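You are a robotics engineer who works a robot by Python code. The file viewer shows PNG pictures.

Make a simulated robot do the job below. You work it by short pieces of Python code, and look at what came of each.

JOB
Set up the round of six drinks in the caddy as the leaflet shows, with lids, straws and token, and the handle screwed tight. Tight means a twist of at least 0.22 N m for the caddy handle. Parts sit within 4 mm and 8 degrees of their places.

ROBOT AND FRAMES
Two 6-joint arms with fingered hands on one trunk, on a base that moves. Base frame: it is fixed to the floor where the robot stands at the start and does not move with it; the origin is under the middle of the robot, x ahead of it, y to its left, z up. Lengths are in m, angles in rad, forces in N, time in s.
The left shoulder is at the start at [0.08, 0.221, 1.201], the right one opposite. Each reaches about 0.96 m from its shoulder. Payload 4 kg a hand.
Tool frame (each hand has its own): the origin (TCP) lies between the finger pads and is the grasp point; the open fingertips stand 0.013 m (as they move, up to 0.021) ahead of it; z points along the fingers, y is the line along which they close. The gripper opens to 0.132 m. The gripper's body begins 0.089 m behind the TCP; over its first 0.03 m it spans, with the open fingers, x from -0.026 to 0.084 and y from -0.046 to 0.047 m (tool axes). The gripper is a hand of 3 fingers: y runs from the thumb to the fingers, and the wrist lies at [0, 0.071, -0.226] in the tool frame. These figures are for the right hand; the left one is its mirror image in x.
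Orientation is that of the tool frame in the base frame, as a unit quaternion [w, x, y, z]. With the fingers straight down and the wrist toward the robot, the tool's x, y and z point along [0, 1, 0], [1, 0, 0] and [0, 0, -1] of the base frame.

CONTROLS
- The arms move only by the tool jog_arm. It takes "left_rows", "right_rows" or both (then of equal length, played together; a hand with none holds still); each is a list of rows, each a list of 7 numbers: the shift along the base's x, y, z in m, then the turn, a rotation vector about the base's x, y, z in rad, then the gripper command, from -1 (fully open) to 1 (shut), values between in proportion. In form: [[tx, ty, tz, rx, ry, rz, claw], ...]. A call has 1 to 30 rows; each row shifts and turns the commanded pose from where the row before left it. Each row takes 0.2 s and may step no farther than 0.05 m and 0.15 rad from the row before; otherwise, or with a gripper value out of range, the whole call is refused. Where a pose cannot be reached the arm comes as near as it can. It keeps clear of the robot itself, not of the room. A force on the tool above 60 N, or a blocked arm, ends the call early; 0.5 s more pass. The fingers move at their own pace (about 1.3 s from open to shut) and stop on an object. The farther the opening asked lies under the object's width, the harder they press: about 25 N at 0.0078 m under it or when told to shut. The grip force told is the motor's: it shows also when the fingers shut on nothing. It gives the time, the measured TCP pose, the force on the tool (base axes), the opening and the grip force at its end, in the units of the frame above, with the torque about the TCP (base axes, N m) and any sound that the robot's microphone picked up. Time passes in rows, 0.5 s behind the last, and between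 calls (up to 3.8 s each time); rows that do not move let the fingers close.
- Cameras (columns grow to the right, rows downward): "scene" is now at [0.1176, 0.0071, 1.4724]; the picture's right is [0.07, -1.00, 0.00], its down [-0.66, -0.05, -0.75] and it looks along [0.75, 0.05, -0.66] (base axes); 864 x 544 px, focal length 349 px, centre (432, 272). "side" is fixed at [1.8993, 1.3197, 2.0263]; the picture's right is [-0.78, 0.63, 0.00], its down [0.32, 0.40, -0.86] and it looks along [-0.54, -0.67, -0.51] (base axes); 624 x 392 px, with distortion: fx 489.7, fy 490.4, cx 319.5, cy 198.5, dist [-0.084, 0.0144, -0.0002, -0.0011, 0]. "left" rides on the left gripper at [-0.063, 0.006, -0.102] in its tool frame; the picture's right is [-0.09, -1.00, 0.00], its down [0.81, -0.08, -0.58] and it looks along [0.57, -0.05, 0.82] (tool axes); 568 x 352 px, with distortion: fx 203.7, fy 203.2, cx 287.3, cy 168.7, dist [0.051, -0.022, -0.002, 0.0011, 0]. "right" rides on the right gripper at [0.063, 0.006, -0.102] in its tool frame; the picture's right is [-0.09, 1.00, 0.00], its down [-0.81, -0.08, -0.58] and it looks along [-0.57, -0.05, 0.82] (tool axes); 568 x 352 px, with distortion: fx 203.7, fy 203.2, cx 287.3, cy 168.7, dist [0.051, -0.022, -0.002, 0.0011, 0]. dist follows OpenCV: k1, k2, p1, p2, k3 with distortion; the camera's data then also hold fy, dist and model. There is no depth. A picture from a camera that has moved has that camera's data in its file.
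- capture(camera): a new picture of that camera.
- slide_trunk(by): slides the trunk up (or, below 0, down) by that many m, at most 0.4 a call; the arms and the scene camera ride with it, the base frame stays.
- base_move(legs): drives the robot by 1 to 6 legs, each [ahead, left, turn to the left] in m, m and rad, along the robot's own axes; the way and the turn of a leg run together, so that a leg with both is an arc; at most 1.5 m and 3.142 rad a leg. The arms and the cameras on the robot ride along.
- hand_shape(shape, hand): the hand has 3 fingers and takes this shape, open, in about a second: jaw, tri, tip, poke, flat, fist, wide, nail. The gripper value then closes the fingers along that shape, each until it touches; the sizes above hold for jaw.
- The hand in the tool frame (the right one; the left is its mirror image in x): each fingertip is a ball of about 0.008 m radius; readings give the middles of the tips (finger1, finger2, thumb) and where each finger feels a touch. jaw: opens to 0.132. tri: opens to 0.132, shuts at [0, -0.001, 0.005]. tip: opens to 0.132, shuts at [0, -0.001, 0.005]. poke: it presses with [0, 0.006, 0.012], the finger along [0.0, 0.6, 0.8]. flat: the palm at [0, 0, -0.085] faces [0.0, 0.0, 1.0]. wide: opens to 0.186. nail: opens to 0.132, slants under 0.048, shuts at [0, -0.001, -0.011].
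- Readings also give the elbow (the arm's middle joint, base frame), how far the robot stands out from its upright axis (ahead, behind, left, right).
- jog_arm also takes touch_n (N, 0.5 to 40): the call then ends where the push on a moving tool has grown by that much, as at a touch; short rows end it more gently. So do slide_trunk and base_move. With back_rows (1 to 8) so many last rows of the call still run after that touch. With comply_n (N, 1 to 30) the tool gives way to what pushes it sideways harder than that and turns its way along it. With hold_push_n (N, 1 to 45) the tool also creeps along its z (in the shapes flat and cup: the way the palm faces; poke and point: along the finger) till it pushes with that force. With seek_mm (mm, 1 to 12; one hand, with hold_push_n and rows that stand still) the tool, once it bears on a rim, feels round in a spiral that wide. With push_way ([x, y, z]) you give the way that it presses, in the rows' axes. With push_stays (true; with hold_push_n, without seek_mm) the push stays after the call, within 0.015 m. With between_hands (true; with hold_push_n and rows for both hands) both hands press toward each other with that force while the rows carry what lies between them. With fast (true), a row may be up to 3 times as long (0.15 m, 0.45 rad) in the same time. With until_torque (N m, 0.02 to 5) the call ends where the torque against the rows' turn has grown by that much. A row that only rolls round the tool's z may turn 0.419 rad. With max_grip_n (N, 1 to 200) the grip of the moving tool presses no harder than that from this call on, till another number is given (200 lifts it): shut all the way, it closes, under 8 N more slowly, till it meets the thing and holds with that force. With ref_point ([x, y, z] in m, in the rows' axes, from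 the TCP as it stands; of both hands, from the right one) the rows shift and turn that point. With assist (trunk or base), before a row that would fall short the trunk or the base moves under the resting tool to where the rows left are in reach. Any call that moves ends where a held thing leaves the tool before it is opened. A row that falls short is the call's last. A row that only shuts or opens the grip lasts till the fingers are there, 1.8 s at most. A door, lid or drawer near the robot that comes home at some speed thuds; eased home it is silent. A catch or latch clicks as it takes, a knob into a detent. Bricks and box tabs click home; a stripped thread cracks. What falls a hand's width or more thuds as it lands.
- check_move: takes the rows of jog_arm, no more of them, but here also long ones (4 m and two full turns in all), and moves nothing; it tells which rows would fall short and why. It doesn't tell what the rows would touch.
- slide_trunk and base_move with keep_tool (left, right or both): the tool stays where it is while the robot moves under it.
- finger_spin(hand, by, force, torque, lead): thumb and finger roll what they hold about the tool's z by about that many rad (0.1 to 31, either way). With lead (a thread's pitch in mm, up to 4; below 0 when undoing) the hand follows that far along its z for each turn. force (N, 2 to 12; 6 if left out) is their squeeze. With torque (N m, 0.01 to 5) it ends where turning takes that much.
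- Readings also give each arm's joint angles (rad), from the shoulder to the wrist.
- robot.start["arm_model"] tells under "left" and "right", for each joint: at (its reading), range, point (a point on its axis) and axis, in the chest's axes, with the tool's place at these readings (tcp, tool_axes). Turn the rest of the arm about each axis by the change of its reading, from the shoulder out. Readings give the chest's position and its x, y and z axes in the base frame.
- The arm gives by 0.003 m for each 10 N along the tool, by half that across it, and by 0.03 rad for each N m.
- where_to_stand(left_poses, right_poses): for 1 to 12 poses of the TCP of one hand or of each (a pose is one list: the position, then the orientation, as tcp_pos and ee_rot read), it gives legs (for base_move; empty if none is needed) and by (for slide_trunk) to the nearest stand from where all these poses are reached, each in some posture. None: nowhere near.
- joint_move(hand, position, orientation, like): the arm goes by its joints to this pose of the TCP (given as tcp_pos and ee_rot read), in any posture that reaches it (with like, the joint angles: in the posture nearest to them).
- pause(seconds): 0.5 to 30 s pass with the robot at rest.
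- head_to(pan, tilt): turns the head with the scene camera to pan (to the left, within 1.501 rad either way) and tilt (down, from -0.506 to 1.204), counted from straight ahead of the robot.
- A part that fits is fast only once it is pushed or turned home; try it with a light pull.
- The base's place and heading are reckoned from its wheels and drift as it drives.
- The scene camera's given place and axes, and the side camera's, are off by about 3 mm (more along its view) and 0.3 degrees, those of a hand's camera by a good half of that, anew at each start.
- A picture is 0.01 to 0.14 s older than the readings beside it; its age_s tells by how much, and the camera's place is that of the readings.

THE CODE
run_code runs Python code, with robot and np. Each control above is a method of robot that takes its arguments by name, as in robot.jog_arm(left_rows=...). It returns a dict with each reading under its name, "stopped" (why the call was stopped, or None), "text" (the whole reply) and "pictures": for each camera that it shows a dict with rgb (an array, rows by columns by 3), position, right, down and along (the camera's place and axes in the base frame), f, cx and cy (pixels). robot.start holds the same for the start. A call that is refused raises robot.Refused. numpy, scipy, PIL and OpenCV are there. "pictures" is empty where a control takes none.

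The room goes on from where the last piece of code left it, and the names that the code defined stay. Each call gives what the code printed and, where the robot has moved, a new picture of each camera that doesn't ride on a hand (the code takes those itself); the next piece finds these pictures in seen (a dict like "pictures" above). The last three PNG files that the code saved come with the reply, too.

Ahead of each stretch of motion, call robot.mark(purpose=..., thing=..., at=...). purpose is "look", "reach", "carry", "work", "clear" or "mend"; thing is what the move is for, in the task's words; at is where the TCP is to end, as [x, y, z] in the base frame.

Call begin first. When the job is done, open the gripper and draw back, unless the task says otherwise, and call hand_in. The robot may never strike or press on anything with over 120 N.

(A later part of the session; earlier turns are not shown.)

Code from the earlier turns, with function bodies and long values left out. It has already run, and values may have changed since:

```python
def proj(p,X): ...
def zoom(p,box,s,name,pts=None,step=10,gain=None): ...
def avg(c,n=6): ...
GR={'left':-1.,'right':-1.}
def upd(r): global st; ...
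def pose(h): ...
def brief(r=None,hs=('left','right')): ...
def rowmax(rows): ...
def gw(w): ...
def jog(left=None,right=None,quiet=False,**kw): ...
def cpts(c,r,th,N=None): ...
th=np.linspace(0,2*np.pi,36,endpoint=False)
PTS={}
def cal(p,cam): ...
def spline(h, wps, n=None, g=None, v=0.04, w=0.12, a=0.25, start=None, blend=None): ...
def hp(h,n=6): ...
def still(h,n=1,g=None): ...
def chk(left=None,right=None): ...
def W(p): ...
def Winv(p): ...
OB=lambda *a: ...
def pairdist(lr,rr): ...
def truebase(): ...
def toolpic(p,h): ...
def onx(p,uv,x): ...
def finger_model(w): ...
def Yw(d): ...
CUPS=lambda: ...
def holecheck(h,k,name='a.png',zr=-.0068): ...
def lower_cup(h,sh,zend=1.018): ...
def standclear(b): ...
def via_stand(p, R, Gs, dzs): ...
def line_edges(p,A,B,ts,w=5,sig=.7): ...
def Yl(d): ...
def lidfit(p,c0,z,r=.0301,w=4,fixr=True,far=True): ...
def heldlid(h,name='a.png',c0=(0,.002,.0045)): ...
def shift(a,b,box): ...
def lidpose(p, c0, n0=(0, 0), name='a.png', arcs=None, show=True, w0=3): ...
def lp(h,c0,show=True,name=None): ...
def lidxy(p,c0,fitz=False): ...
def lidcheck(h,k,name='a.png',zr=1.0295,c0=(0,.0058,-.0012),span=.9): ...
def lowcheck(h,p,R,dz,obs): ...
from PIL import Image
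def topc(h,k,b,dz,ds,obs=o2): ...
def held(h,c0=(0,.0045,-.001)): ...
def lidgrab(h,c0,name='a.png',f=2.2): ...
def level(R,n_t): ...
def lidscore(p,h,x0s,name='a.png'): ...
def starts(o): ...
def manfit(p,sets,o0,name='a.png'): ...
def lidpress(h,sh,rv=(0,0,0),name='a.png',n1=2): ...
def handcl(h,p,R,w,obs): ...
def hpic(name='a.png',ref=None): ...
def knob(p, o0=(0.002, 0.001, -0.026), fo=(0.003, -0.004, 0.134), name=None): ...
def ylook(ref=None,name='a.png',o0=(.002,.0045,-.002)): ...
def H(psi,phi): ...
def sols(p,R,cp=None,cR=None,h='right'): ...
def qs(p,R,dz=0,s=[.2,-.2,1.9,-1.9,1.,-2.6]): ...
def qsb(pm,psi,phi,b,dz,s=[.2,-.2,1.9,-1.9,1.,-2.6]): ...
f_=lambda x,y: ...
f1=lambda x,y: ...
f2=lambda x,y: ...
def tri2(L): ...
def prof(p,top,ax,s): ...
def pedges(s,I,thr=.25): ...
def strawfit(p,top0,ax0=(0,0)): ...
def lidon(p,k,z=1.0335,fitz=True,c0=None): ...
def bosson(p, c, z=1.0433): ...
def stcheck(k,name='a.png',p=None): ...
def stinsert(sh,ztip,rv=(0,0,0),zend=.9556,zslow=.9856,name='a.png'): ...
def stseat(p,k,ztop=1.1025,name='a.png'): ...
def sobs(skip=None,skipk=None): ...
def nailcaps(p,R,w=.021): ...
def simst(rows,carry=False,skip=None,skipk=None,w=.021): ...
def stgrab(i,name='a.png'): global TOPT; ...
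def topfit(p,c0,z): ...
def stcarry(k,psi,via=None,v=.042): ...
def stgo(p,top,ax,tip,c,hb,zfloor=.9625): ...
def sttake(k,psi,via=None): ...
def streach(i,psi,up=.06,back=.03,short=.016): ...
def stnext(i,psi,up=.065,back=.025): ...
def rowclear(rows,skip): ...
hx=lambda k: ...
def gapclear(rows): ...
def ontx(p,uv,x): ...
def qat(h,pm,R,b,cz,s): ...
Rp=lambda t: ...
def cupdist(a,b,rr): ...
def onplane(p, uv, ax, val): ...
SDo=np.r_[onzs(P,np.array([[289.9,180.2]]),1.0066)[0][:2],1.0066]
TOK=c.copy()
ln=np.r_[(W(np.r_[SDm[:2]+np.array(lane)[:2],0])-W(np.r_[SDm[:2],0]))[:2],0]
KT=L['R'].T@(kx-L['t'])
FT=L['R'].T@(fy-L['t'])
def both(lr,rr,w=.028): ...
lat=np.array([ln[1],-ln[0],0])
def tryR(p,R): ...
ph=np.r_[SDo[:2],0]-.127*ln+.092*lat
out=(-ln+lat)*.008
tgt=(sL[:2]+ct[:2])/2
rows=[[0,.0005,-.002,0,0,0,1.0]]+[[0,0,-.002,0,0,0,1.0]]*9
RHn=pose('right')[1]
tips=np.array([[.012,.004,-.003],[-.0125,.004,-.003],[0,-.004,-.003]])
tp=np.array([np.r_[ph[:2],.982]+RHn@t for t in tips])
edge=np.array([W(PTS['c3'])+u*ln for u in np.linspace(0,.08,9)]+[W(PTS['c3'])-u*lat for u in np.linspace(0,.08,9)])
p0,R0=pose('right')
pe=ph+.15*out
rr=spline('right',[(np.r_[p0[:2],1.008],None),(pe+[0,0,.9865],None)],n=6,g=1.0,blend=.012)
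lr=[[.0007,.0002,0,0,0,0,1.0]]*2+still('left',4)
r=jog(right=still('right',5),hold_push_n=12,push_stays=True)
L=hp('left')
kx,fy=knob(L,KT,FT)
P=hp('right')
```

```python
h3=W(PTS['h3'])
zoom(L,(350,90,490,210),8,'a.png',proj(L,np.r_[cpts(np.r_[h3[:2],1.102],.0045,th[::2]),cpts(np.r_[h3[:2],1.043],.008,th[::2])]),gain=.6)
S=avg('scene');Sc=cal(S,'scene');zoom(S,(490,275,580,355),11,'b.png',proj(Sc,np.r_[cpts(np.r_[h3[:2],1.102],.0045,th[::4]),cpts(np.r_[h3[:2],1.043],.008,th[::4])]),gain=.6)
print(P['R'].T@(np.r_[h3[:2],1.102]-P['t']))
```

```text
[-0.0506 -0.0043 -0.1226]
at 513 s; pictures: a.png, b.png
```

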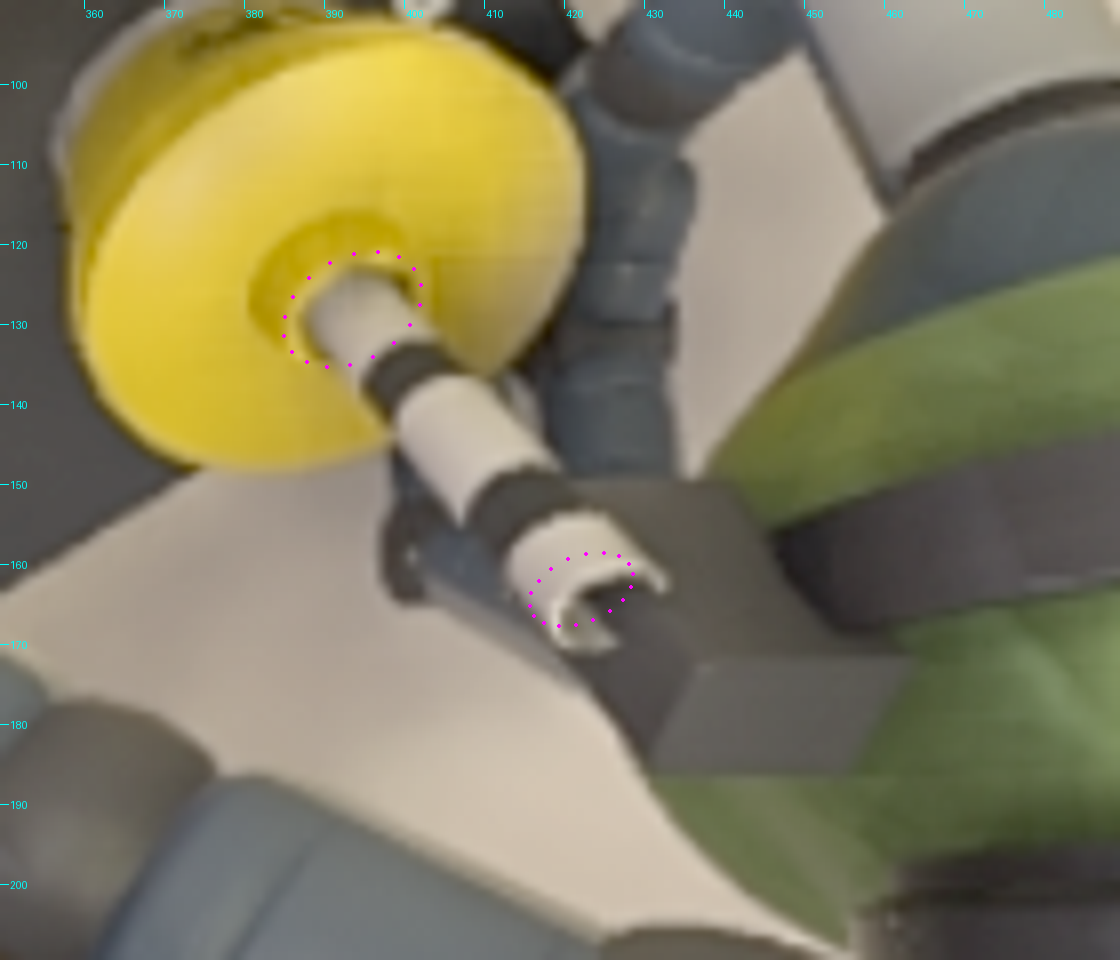

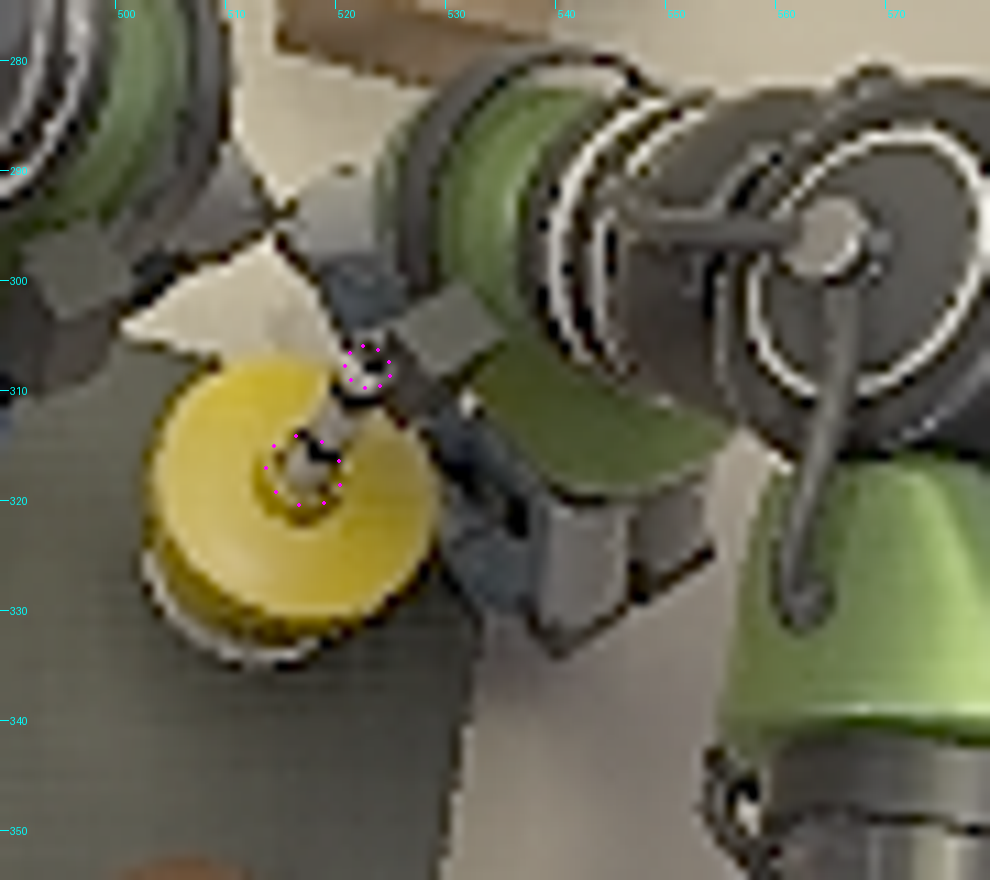

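```python
L_before=L
robot.mark(purpose='work',thing='handle',at=[float(x) for x in pose('left')[0]-[0,0,.006]])
r=jog(left=still('left',5),hold_push_n=3,push_way=[0,0,-1]);print(r['text'])
L=hp('left');kx,fy=knob(L,KT,FT);print(kx,fy,L['t'])
zoom(L,(255,58,325,125),14,'a.png',proj(L,np.r_[cpts(np.r_[tgt,.9933],.0224,th),cpts(fy,.02,th)]),gain=.8)
```

```text
t 514.8 stopped: None | base [0.0831, -0.007, 0.026] chest z 1.57
  left [0.4228, -0.1323, 1.1343] yaw -71.5 z [-0.062  0.006 -0.998] F [-1.0, 0.5, 1.2] T [0.04, 0.06, 0.0] w 0.0267 g 20.2 q [-0.862  0.103  2.061  0.291 -1.55   2.836]
  + left_mean force [0.19, 0.35, 1.23]
  + left_touch [[-0.0079, 0.0138, -0.0093], [0.0089, 0.0181, -0.0067], [0.0, -0.0176, -0.012]]
  + right_mean force [0.41, 0.89, 11.23]
  + right_still pressing with 12
  + right_touch [None, [-0.0084, 0.0021, -0.0091], [-0.0002, -0.0001, -0.0074]]
  + left joints allow a turn about the tool's z of [1.047, -0.175]
clock: 514.8
left_tcp_pos: [0.4228, -0.1323, 1.1343]
left_ee_rot: [-0.03, -0.161, 0.986, 0.008]
left_force: [-1.0, 0.5, 1.2]
left_mean force: [0.19, 0.35, 1.23]
left_torque: [0.04, 0.06, 0.0]
left_width: 0.0267
left_grasp_force: 20.2
left_shape: nail
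left_fingertips: [[-0.0118, 0.0186, -0.0108], [0.0115, 0.0233, -0.0123], [-0.0002, -0.0221, -0.0126]]
left_touch: [[-0.0079, 0.0138, -0.0093], [0.0089, 0.0181, -0.0067], [0.0, -0.0176, -0.012]]
left_joint angles: [-0.862, 0.103, 0.0, 2.061, 0.291, -1.55, 2.836]
left_elbow: [0.2077, 0.1604, 1.2006]
right_tcp_pos: [0.4577, -0.2854, 0.9796]
right_ee_rot: [0.0, 0.85, -0.526, 0.0]
right_force: [0.1, 1.0, 11.9]
right_mean force: [0.41, 0.89, 11.23]
right_still pressing with: 12
right_torque: [0.01, 0.04, 0.02]
right_width: 0.0001
right_grasp_force: 7.1
right_shape: nail
right_fingertips: [[0.0118, 0.0042, -0.012], [-0.0121, 0.003, -0.0121], [0.0002, -0.0045, -0.0152]]
right_touch: [-, [-0.0084, 0.0021, -0.0091], [-0.0002, -0.0001, -0.0074]]
right_joint angles: [0.412, -0.374, 0.0, 2.049, -2.602, 1.218, -0.918]
right_elbow: [0.072, -0.1879, 1.2074]
left joints allow a turn about the tool's z of: [1.047, -0.175]
trunk travel left (down, up): [-0.823, 0.017]
robot x, y, heading: [0.0831, -0.007, 0.026]
stands out: [0.431, 0.29, 0.322, 0.38]
chest position: [0.0834, -0.0069, 1.57]
chest axes: [[0.9997, 0.0252, -0.0004], [-0.0252, 0.9997, 0.0], [0.0004, 0.0, 1.0]]
head pan, tilt: [-0.122, 1.08]
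knob [ 0.0038  0.0011 -0.0302] 0.15 [18, 14] foot [-0.0036 -0.0032  0.1286] 0.35 lean [0.007 0.004]
[ 0.4198 -0.1325  1.1649] [ 0.4187 -0.1332  1.0059] [ 0.422  -0.1322  1.1345]
at 515 s; pictures: scene, side, a.png
```

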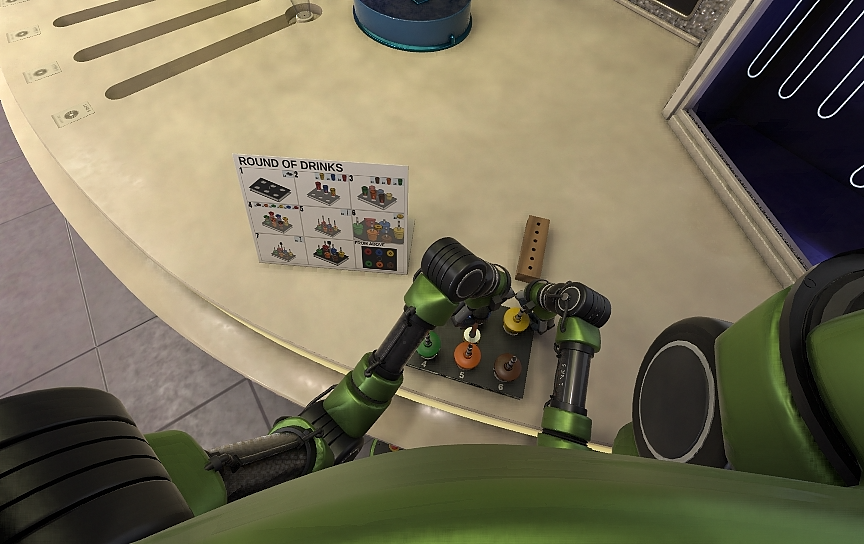

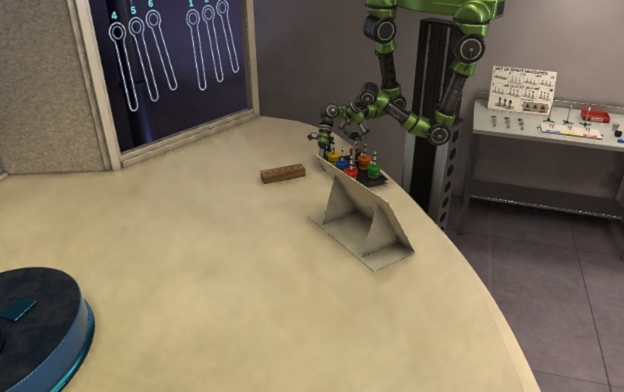

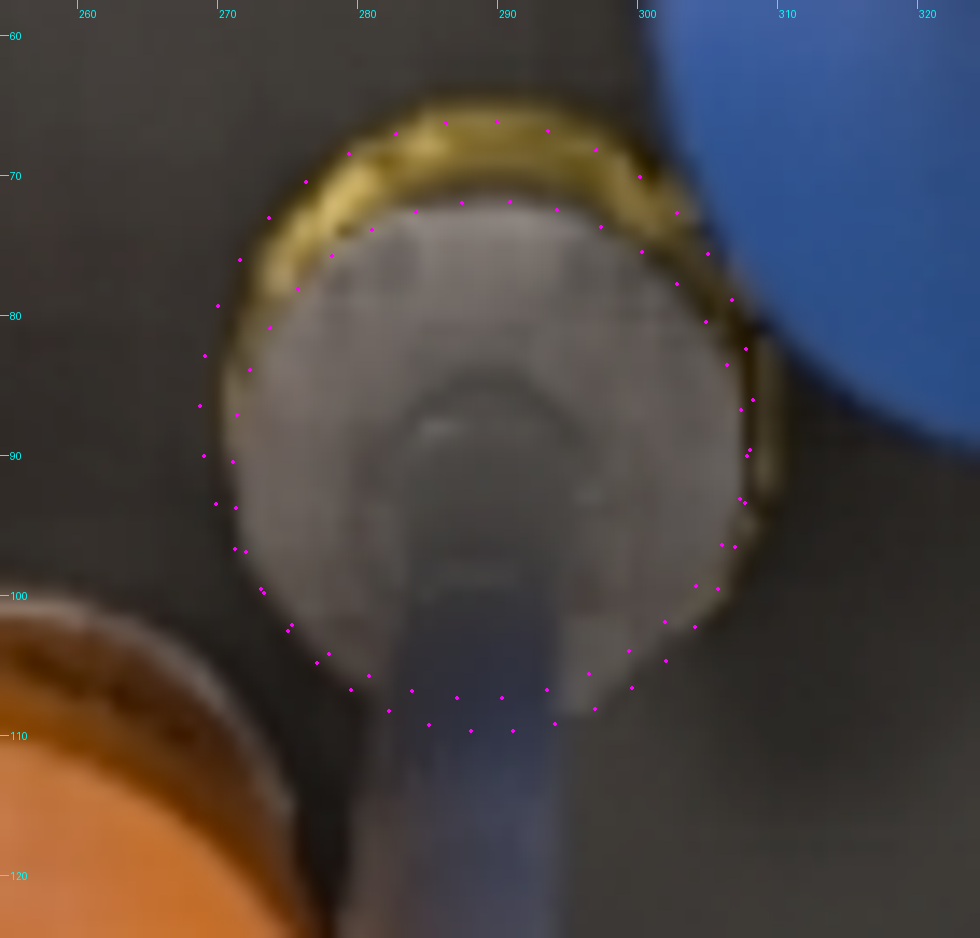

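```python
axp=np.r_[kx[:2]*.85+fy[:2]*.15,L['t'][2]]-L['t'];print(axp)
rows=[[0,0,0,0,0,-a,1.0] for a in(.06,.11,.13,.13,.13,.13,.13,.09,.04)]
print(chk(left=rows),pairdist(rows,still('right',1)))
r=jog(left=rows,hold_push_n=3,push_way=[0,0,-1],ref_point=[float(x) for x in axp],until_torque=.25);print(r['text'])
L=hp('left');kx,fy=knob(L,KT,FT);print(kx,fy,L['t'])
Image.fromarray(L['rgb']).resize((1136,704)).save('b.png')
zoom(L,(255,58,325,125),14,'a.png',proj(L,np.r_[cpts(np.r_[tgt,.9933],.0224,th),cpts(fy,.02,th)]),gain=.8)
```

```text
[-0.0023 -0.0004  0.    ]
True 0.04
t 517.0 stopped: None | base [0.0831, -0.007, 0.026] chest z 1.5712
  left [0.4222, -0.1342, 1.1332] yaw -126.2 z [-0.026  0.057 -0.998] F [4.3, -1.2, 2.3] T [0.04, 0.04, 0.03] w 0.0267 g 19.9 q [-0.801  0.237  1.883  0.728 -1.948  2.075]
  + left_touch [[-0.0085, 0.0142, -0.0091], [0.0082, 0.018, -0.0068], [0.0002, -0.0169, -0.012]]
  + right_still pressing with 12
  + right_touch [[0.0099, 0.0017, -0.0093], [-0.0094, 0.0028, -0.0092], [0.0003, -0.0002, -0.0087]]
  + left joints allow a turn about the tool's z of [0.0, -1.047]
clock: 517.0
left_tcp_pos: [0.4222, -0.1342, 1.1332]
left_ee_rot: [-0.021, 0.31, 0.95, 0.023]
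left_force: [4.3, -1.2, 2.3]
left_torque: [0.04, 0.04, 0.03]
left_width: 0.0267
left_grasp_force: 19.9
left_shape: nail
left_fingertips: [[-0.0118, 0.0186, -0.0108], [0.0115, 0.0233, -0.0123], [-0.0002, -0.0221, -0.0126]]
left_touch: [[-0.0085, 0.0142, -0.0091], [0.0082, 0.018, -0.0068], [0.0002, -0.0169, -0.012]]
left_joint angles: [-0.801, 0.237, 0.0, 1.883, 0.728, -1.948, 2.075]
left_elbow: [0.2481, 0.1291, 1.2138]
right_tcp_pos: [0.4578, -0.2853, 0.9795]
right_ee_rot: [0.0, 0.85, -0.526, 0.0]
right_force: [-2.0, 1.8, 11.9]
right_still pressing with: 12
right_torque: [-0.04, -0.04, 0.03]
right_width: 0.0001
right_grasp_force: 7.1
right_shape: nail
right_fingertips: [[0.0118, 0.0042, -0.012], [-0.0121, 0.003, -0.0121], [0.0002, -0.0045, -0.0152]]
right_touch: [[0.0099, 0.0017, -0.0093], [-0.0094, 0.0028, -0.0092], [0.0003, -0.0002, -0.0087]]
right_joint angles: [0.41, -0.374, 0.0, 2.051, -2.602, 1.218, -0.916]
right_elbow: [0.072, -0.1879, 1.2074]
left joints allow a turn about the tool's z of: [0.0, -1.047]
trunk travel left (down, up): [-0.823, 0.017]
robot x, y, heading: [0.0831, -0.007, 0.026]
stands out: [0.45, 0.29, 0.322, 0.38]
chest position: [0.0845, -0.0082, 1.5712]
chest axes: [[0.9997, 0.0253, -0.0009], [-0.0253, 0.9997, 0.0003], [0.0009, -0.0003, 1.0]]
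head pan, tilt: [-0.122, 1.08]
knob [ 0.0032  0.0013 -0.0308] 0.2 [19, 14] foot [-0.0027 -0.0034  0.128 ] 0.39 lean [ 0.013 -0.011]
[ 0.4206 -0.1327  1.1646] [ 0.4185 -0.131   1.0056] [ 0.4216 -0.1339  1.1336]
at 517 s; pictures: scene, side, b.png, a.png
```

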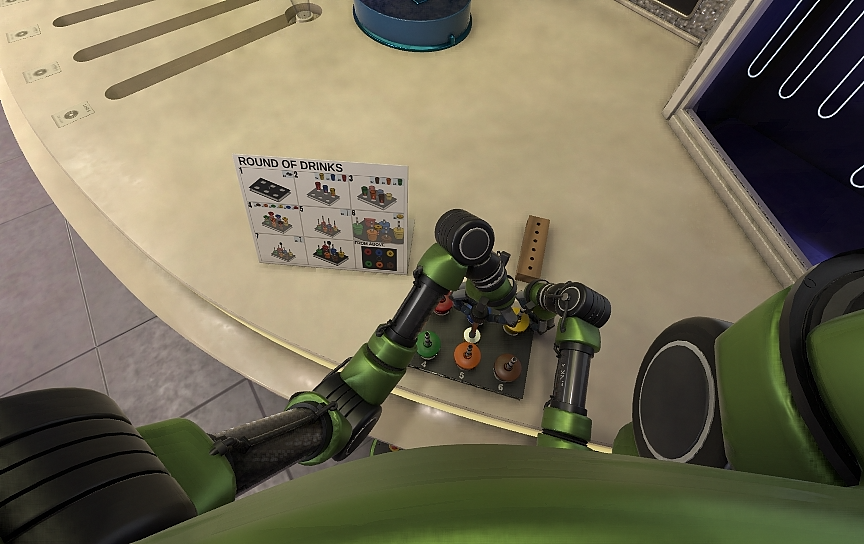

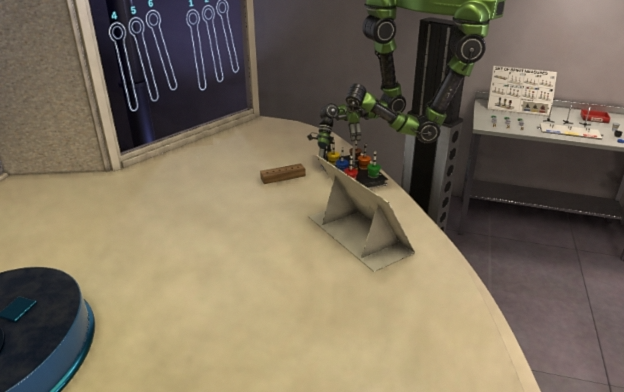

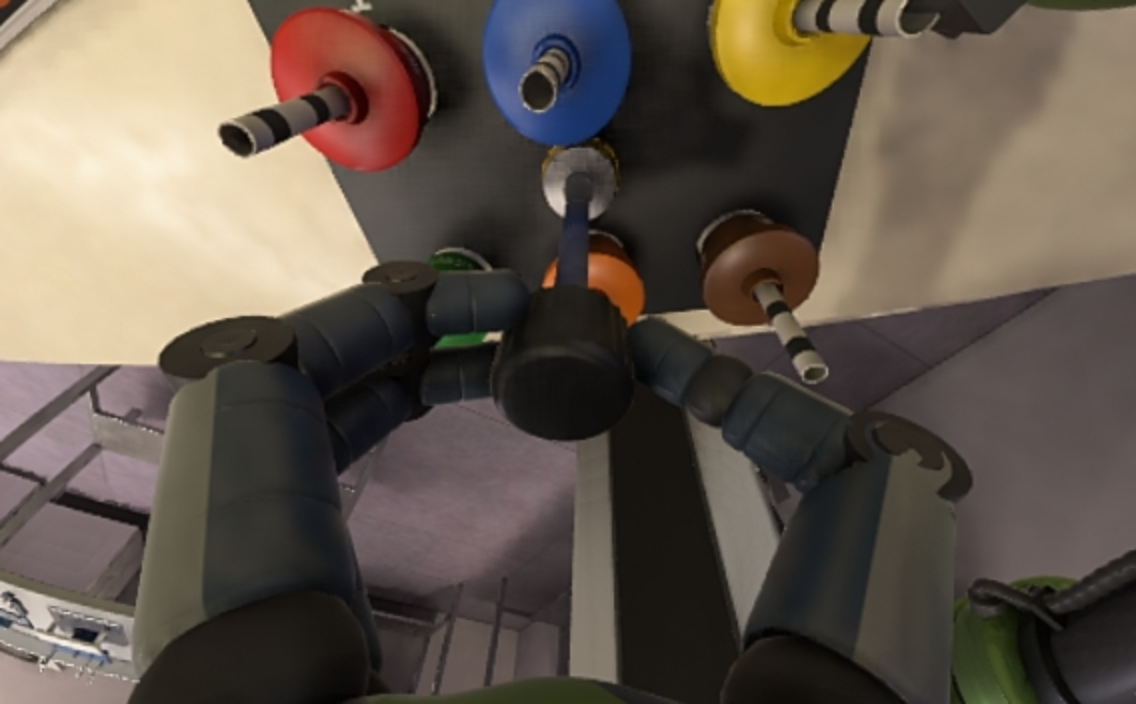

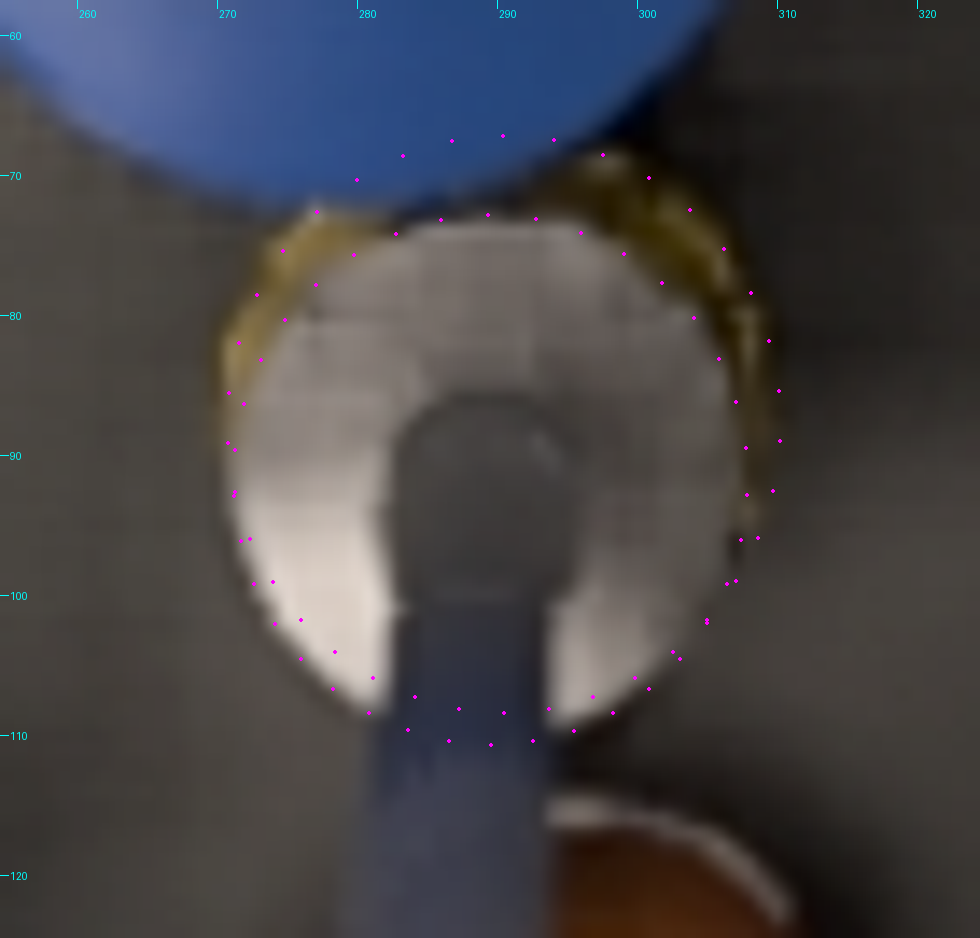

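```python
G5=gw(.05);RS0=Yw(-66)
p0,R0=pose('left');axw=np.array([.4190,-.1317])
pe=np.r_[axw,1.139]-RS0[:,1]*.0015
rows=still('left',1,G5)
jog(left=rows,quiet=True)
L=hp('left');kx,fy=knob(L,(.005,.001,-.03),FT);print(kx,fy,L['t'])
rows=spline('left',[(pe,RS0)],n=9,g=G5);print(rowmax(rows),chk(left=rows))
r=jog(left=rows)
L=hp('left');kx,fy=knob(L,(0,.0015,-.025),(0,.0015,.134));print(kx,fy,L['t'])
zoom(L,(200,50,380,240),5,'a.png',proj(L,np.r_[cpts(kx,.0178,th),cpts(fy,.02,th)]),gain=.7)
```

```text
knob [ 0.0035  0.0012 -0.0314] 0.23 [20, 14] foot [-0.002  -0.0031  0.1275] 0.23 lean [ 0.013 -0.012]
[ 0.4199 -0.1327  1.1643] [ 0.4179 -0.1309  1.0053] [ 0.4212 -0.134   1.1328]
(np.float64(0.001), np.float64(0.134)) True
t 522.1 stopped: None | base [0.0831, -0.007, 0.026] chest z 1.5698
  left [0.4207, -0.1337, 1.1396] yaw -71.7 z [-0.004 -0.003 -1.   ] F [-1.3, 0.2, 0.4] T [0.02, 0.0, 0.03] w 0.05 g 0.0 q [-0.888  0.084  2.098  0.251 -1.522  2.827]
  + right_still pressing with 12
  + right_touch [[0.0098, 0.0019, -0.0087], [-0.0091, 0.002, -0.0096], [-0.0012, -0.0001, -0.0078]]
  + left joints allow a turn about the tool's z of [1.047, -0.175]
knob [-0.0006  0.0012 -0.0245] 0.12 [21, 7] foot [0.0006 0.0018 0.1345] 0.33 lean [0.012 0.002]
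[ 0.4203 -0.132   1.1642] [ 0.4184 -0.1324  1.0052] [ 0.42   -0.1334  1.1397]
at 522 s; pictures: scene, side, a.png
```

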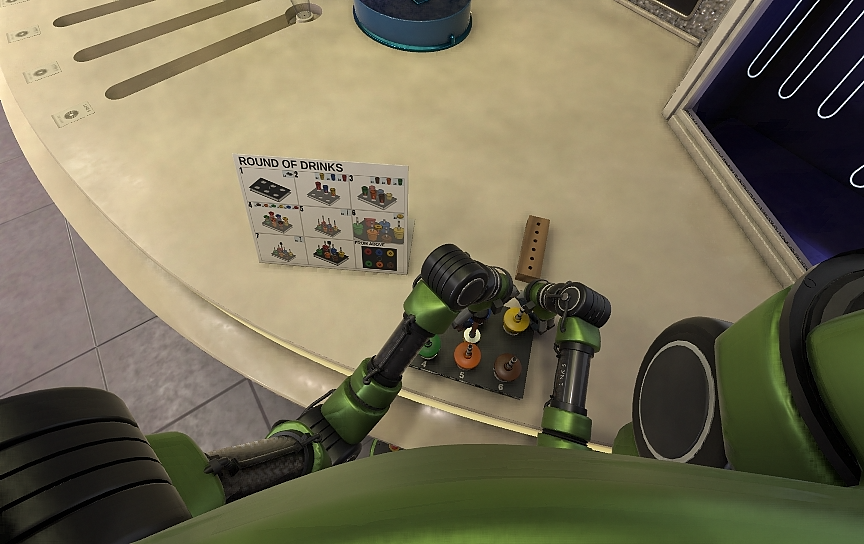

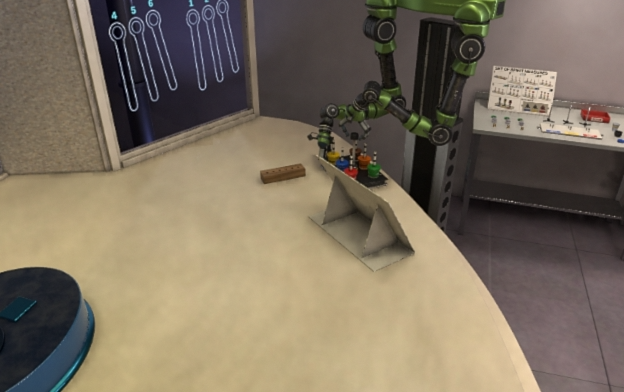

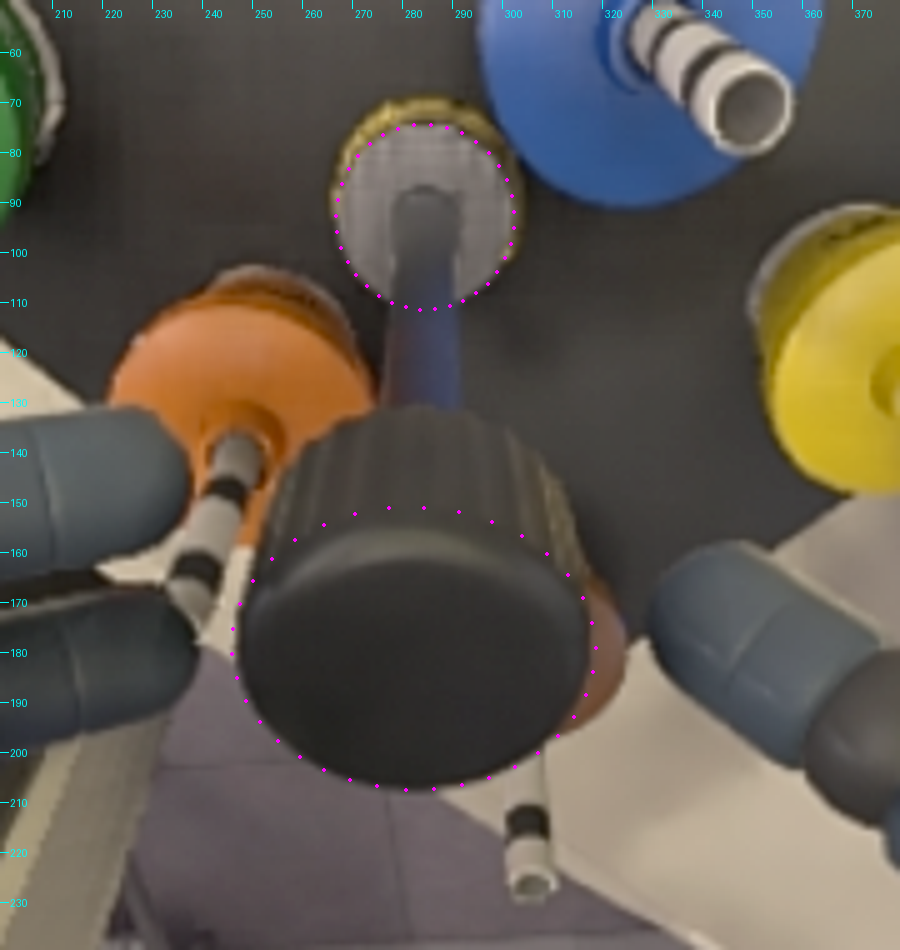

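```python
L_a=L;kz0=kx[2]
r=upd(robot.finger_spin(hand='left',by=6.3,force=6,torque=0.3,lead=1.25));print(r['text'])
L=hp('left');kx,fy=knob(L,(0,.0012,-.0245),(0,.0015,.134));print(kx,fy,L['t'])
zoom(L,(200,50,380,240),5,'a.png',proj(L,np.r_[cpts(kx,.0178,th),cpts(fy,.02,th)]),gain=.7)
```

```text
clock: 584.0
left_tcp_pos: [0.4202, -0.1329, 1.1351]
left_ee_rot: [0.014, 0.178, 0.984, 0.009]
left_force: [0.2, 0.9, 1.0]
left_mean force: [-0.63, 0.06, -0.02]
left_torque: [0.0, 0.02, -0.01]
left_width: 0.0384
left_grasp_force: 0.0
left_shape: nail
left_fingertips: [[-0.0122, 0.0271, -0.0094], [0.0121, 0.0272, -0.0104], [0.0, -0.0274, -0.0115]]
left_joint angles: [-0.82, 0.154, 0.0, 2.004, 0.606, -1.768, 2.243]
left_elbow: [0.2243, 0.1487, 1.2038]
right_tcp_pos: [0.4578, -0.2855, 0.9793]
right_ee_rot: [-0.001, 0.85, -0.526, 0.001]
right_force: [-0.3, 1.5, 14.0]
right_mean force: [0.19, 1.08, 12.97]
right_still pressing with: 12
right_torque: [0.03, 0.03, 0.02]
right_width: 0.0001
right_grasp_force: 7.1
right_shape: nail
right_fingertips: [[0.0118, 0.0042, -0.012], [-0.0117, 0.0026, -0.0131], [0.0007, -0.0021, -0.0146]]
right_touch: [[0.009, 0.0024, -0.0091], [-0.0095, 0.0018, -0.0095], [-0.0001, -0.0002, -0.0092]]
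right_joint angles: [0.412, -0.374, 0.0, 2.047, -2.602, 1.216, -0.918]
right_elbow: [0.072, -0.1879, 1.2074]
trunk travel left (down, up): [-0.823, 0.017]
robot x, y, heading: [0.0831, -0.007, 0.026]
stands out: [0.431, 0.29, 0.322, 0.38]
chest position: [0.0831, -0.0067, 1.5698]
chest axes: [[0.9997, 0.0252, -0.0004], [-0.0252, 0.9997, 0.0], [0.0004, 0.0, 1.0]]
head pan, tilt: [-0.122, 1.08]
fingers rolled: 4.887
strokes: 9
knob [-0.0003  0.0018 -0.0267] 0.08 [11, 12] foot [ 0.0014 -0.0004  0.1323] 0.55 lean [-0.016 -0.004]
[ 0.4196 -0.1318  1.1623] [ 0.4221 -0.1311  1.0033] [ 0.4195 -0.133   1.1355]
at 584 s; pictures: scene, side, a.png
```

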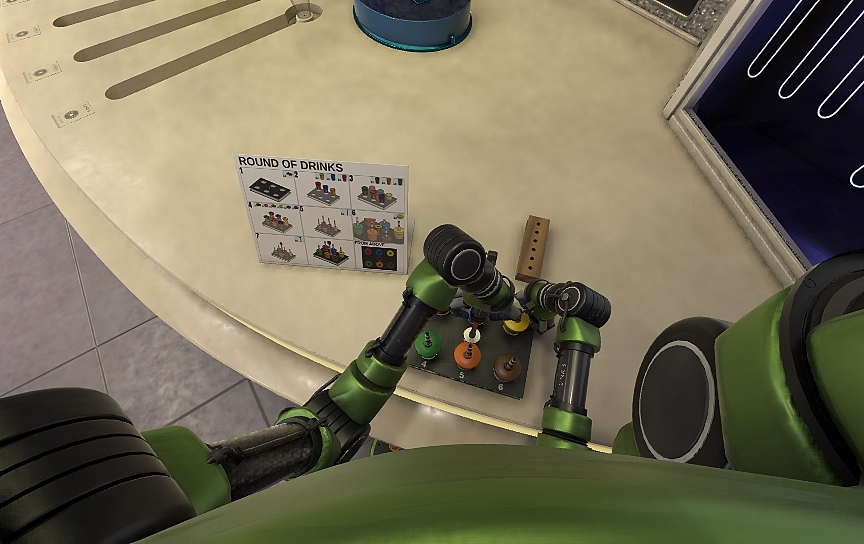

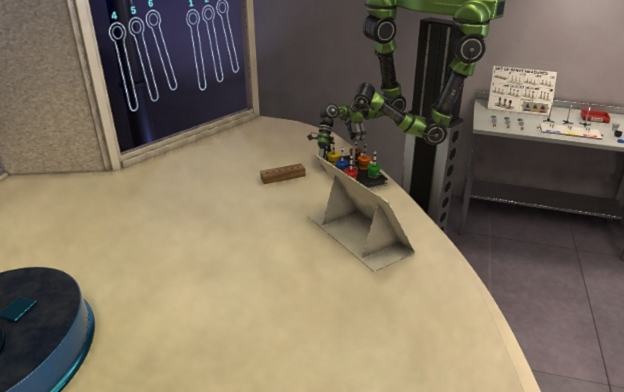

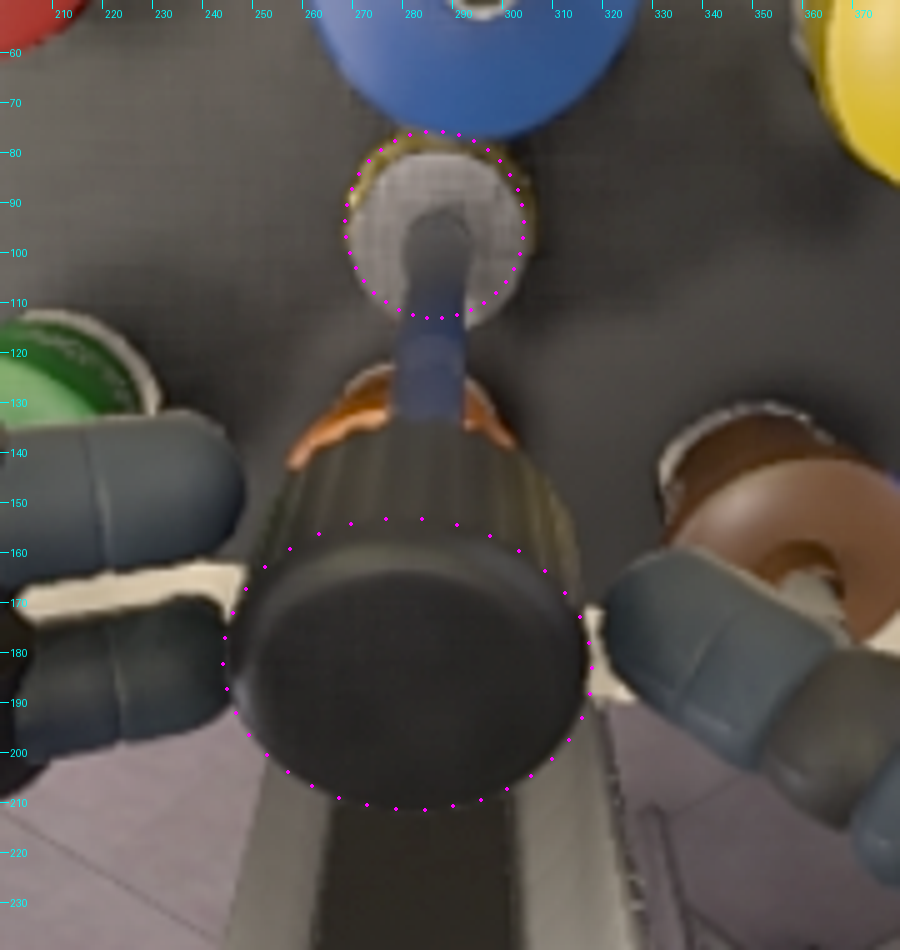

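```python
AX=np.array([.4195,-.132]);GS=gw(.044);YA,YB=-60.5,-122.5;TOTAL=.95+4.887
def ret(z):
    Ra=Yw(YA);pa=np.r_[AX,z]-Ra[:,1]*.0015
    rows=spline('left',[(pa,Ra)],n=6,g=GS,a=.17)
    if abs(GR['left']-GS)>1e-6:rows=still('left',1,GS)+rows
    return jog(left=rows,fast=True,quiet=True)
def stroke(lim,grip,ang=np.radians(YA-YB),n=8,dz=-.0004,close=True):
    p,R=pose('left');a0=np.arctan2(-R[1,1],-R[0,1]);ref=np.r_[(R[:,1]*.0015)[:2],0]
    rows=(still('left',1,1.0) if close else [])+[[0,0,dz/n,0,0,-ang/n,1.0]]*n
    r=jog(left=rows,until_torque=lim,max_grip_n=grip,ref_point=[float(x) for x in ref],quiet=True)
    p,R=pose('left');a1=np.arctan2(-R[1,1],-R[0,1])
    print('t',r['clock'],'turned %.2f'%(a0-a1),p,'F',r['left_force'],'T',r['left_torque'],'w',r['left_width'],'g',r['left_grasp_force'],'right',r['right_force'],r['stopped'],[l for l in r['text'].split('\n') if 'sound' in l or 'heard' in l])
    return r,a0-a1
GR['left']=GS+0.0
zg=1.138
r=ret(zg);brief(r,['left'])
r,a=stroke(.15,12);TOTAL+=a;print(r['left_touch'])
L=hp('left');kx,fy=knob(L,(0,.0012,-.0245),(0,.0015,.134));print(kx,fy,L['t'],TOTAL)
zoom(L,(200,50,380,240),5,'a.png',proj(L,np.r_[cpts(kx,.0178,th)]),gain=.7)
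```

```text
t 585.8 stopped: None | base [0.0831, -0.007, 0.026] chest z 1.5698
  left [0.4194, -0.1325, 1.1374] yaw -66.3 z [-0.005 -0.005 -1.   ] F [-0.3, 0.0, -0.6] T [-0.01, -0.02, -0.01] w 0.0439 g 0.0 q [-0.906  0.075  2.105  0.183 -1.503  2.916]
  + right_still pressing with 12
  + right_touch [[0.0086, 0.0019, -0.0086], [-0.0084, 0.0028, -0.0086], [-0.0012, 0.0004, -0.0085]]
  + left joints allow a turn about the tool's z of [1.222, 0.0]
t 589.0 turned 1.09 [ 0.4182 -0.1319  1.1373] F [0.9, 3.3, -0.8] T [0.09, -0.09, 0.01] w 0.0282 g 12.4 right [-0.6, 0.1, 11.7] None []
[[-0.008, 0.0173, -0.0063], [0.0073, 0.0168, -0.0058], [0.0, -0.0164, -0.0121]]
knob [-0.0013  0.0013 -0.0244] 0.11 [18, 12] foot [-0.0012  0.0014  0.1346] 0.46 lean [ 0.005 -0.006]
[ 0.4198 -0.1318  1.1627] [ 0.4189 -0.1309  1.0037] [ 0.4179 -0.1319  1.1383] 6.926870151178015
at 589 s; pictures: scene, side, a.png
```

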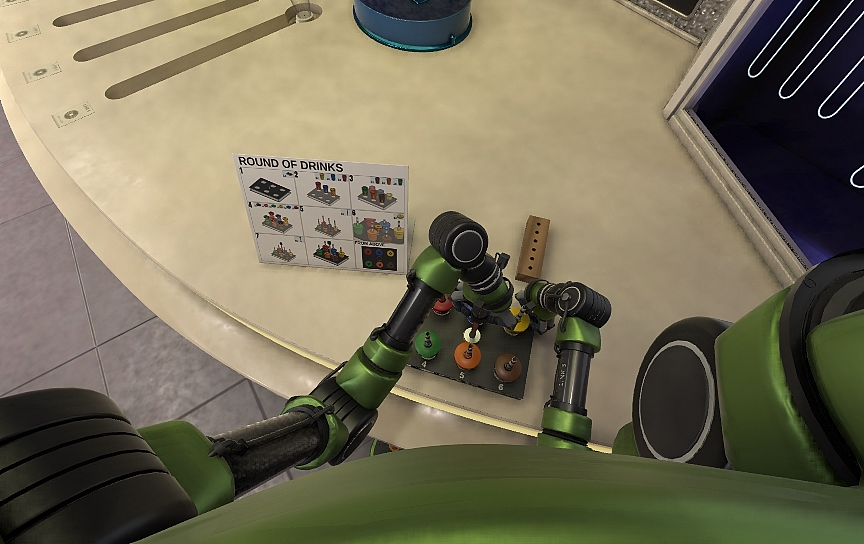

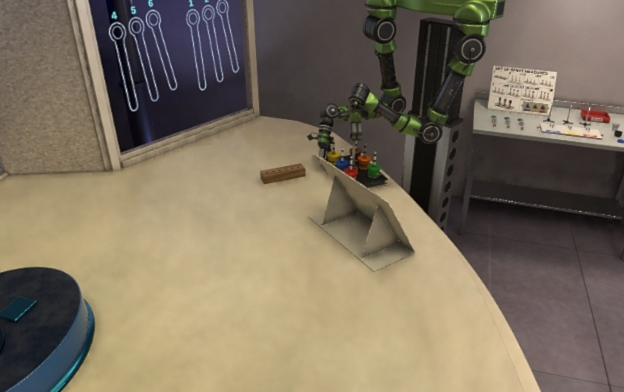

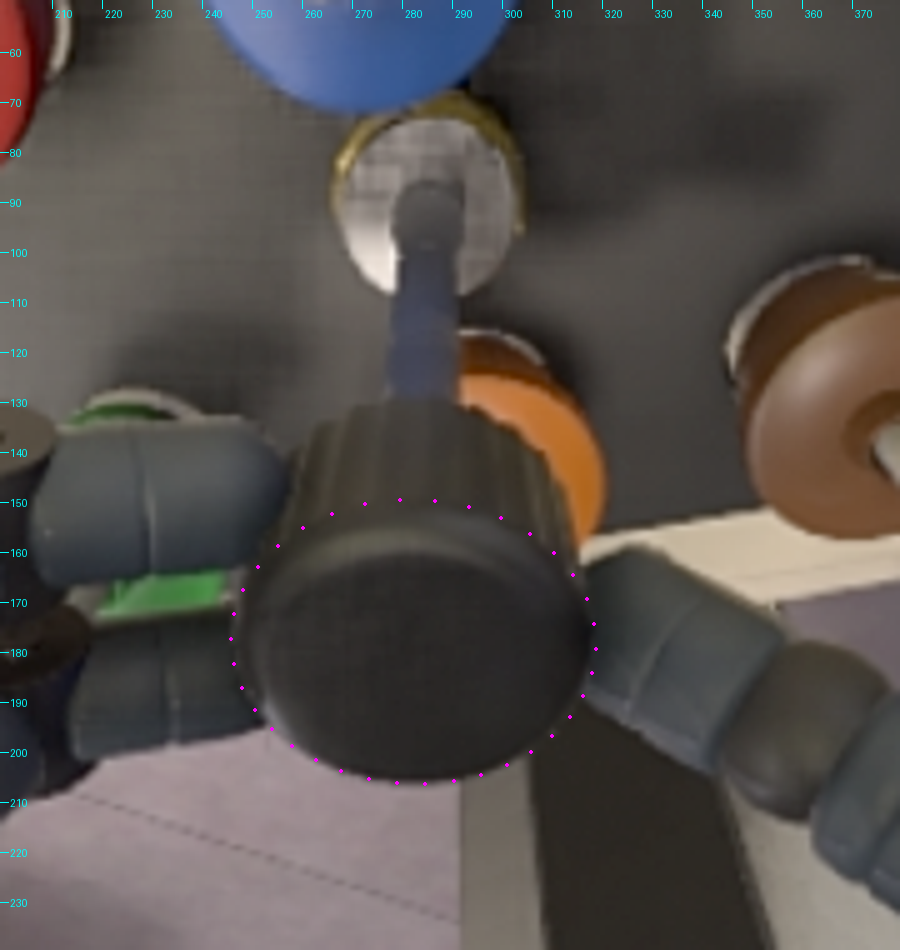

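```python
AX=np.array([.4197,-.1316])
for i in range(5):
    zg-=.0004
    ret(zg)
    r,a=stroke(.15,12);TOTAL+=a
    if r['stopped']:break
L=hp('left');kx,fy=knob(L,(0,.0012,-.0245),(0,.0015,.134));print(kx,fy,L['t'],TOTAL)
zoom(L,(200,50,380,240),5,'a.png',proj(L,np.r_[cpts(kx,.0178,th)]),gain=.7)
```

```text
t 594.8 turned 1.09 [ 0.4189 -0.1334  1.1381] F [-2.4, 2.9, 0.9] T [0.09, -0.09, 0.05] w 0.0291 g 12.3 right [0.5, -0.8, 11.8] None []
t 601.5 turned 1.08 [ 0.4191 -0.1328  1.1363] F [1.3, 2.6, 0.4] T [0.02, -0.03, 0.03] w 0.0287 g 11.9 right [-0.3, 0.2, 11.6] None []
t 607.4 turned 1.08 [ 0.4191 -0.1344  1.1359] F [1.3, 3.1, 1.6] T [0.07, -0.09, 0.03] w 0.0286 g 11.9 right [-1.1, 1.4, 11.5] None []
t 613.2 turned 1.08 [ 0.4174 -0.1307  1.1355] F [4.1, -0.5, 0.6] T [0.11, -0.04, 0.05] w 0.0285 g 11.6 right [-1.5, 0.2, 12.2] None []
t 620.0 turned 1.09 [ 0.4198 -0.1332  1.1341] F [0.9, 1.6, 0.0] T [0.12, -0.04, 0.02] w 0.0284 g 12.1 right [0.8, 0.4, 10.6] None []
knob [-0.0001  0.0015 -0.0265] 0.11 [17, 11] foot [0.0007 0.0024 0.1325] 0.39 lean [ 0.004 -0.014]
[ 0.4201 -0.1323  1.1615] [ 0.4194 -0.1302  1.0025] [ 0.419  -0.1333  1.135 ] 12.343100860864782
at 620 s; pictures: scene, side, a.png
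```

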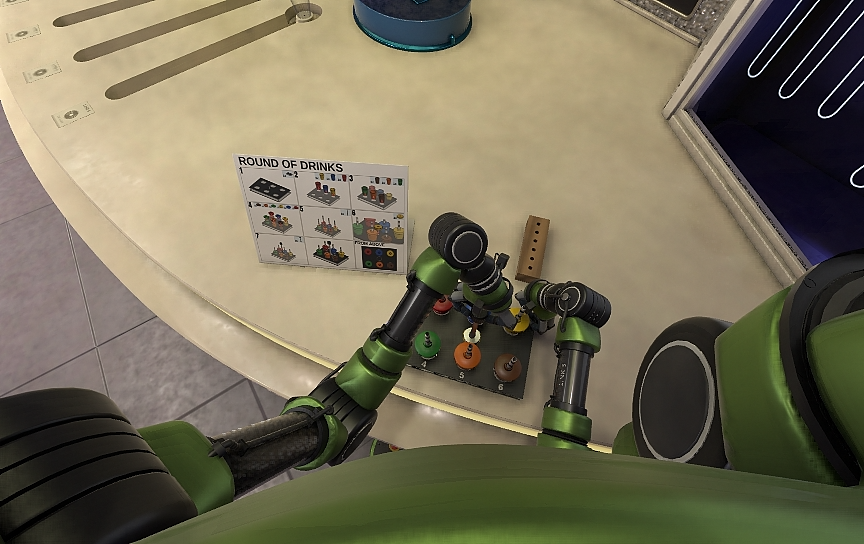

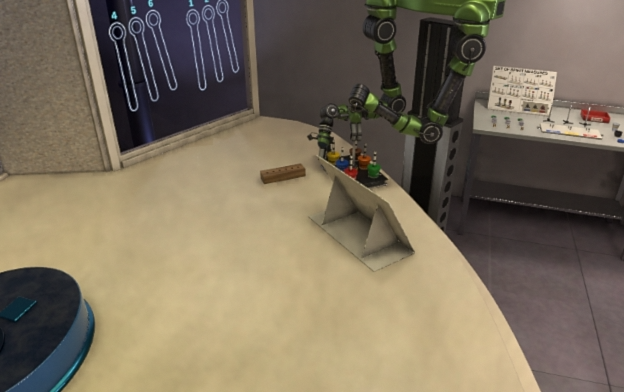

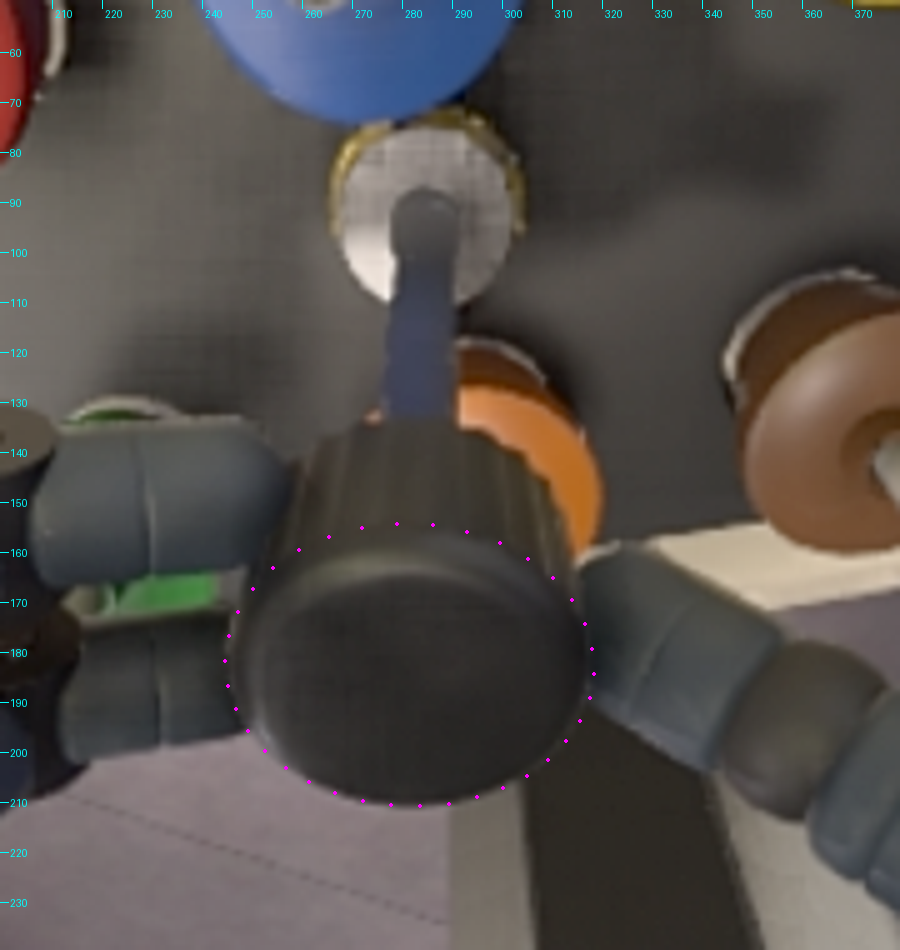

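```python
P2=hp('right')
a=zoom(P,(225,295,305,352),10,None,gain=.7);b_=zoom(P2,(225,295,305,352),10,None,proj(P2,np.r_[cpts(TOK,.0224,th),cpts(np.r_[SDo[:2],1.0025],.02,th)]),gain=.7)
im=Image.new('RGB',(a.width*2,a.height));im.paste(a,(0,0));im.paste(b_,(a.width,0));im.save('a.png')
D=avg('side');u=proj(cal(D,'side'),np.r_[Winv(SDo)[:2],1.16])[0] if False else None
S=avg('scene');Sc=cal(S,'scene');zoom(S,(445,305,500,360),16,'b.png',proj(Sc,np.r_[cpts(TOK,.0224,th),cpts(np.r_[SDo[:2],1.0025],.02,th)]),gain=.8)
```

```text
at 620 s; pictures: a.png, b.png
```

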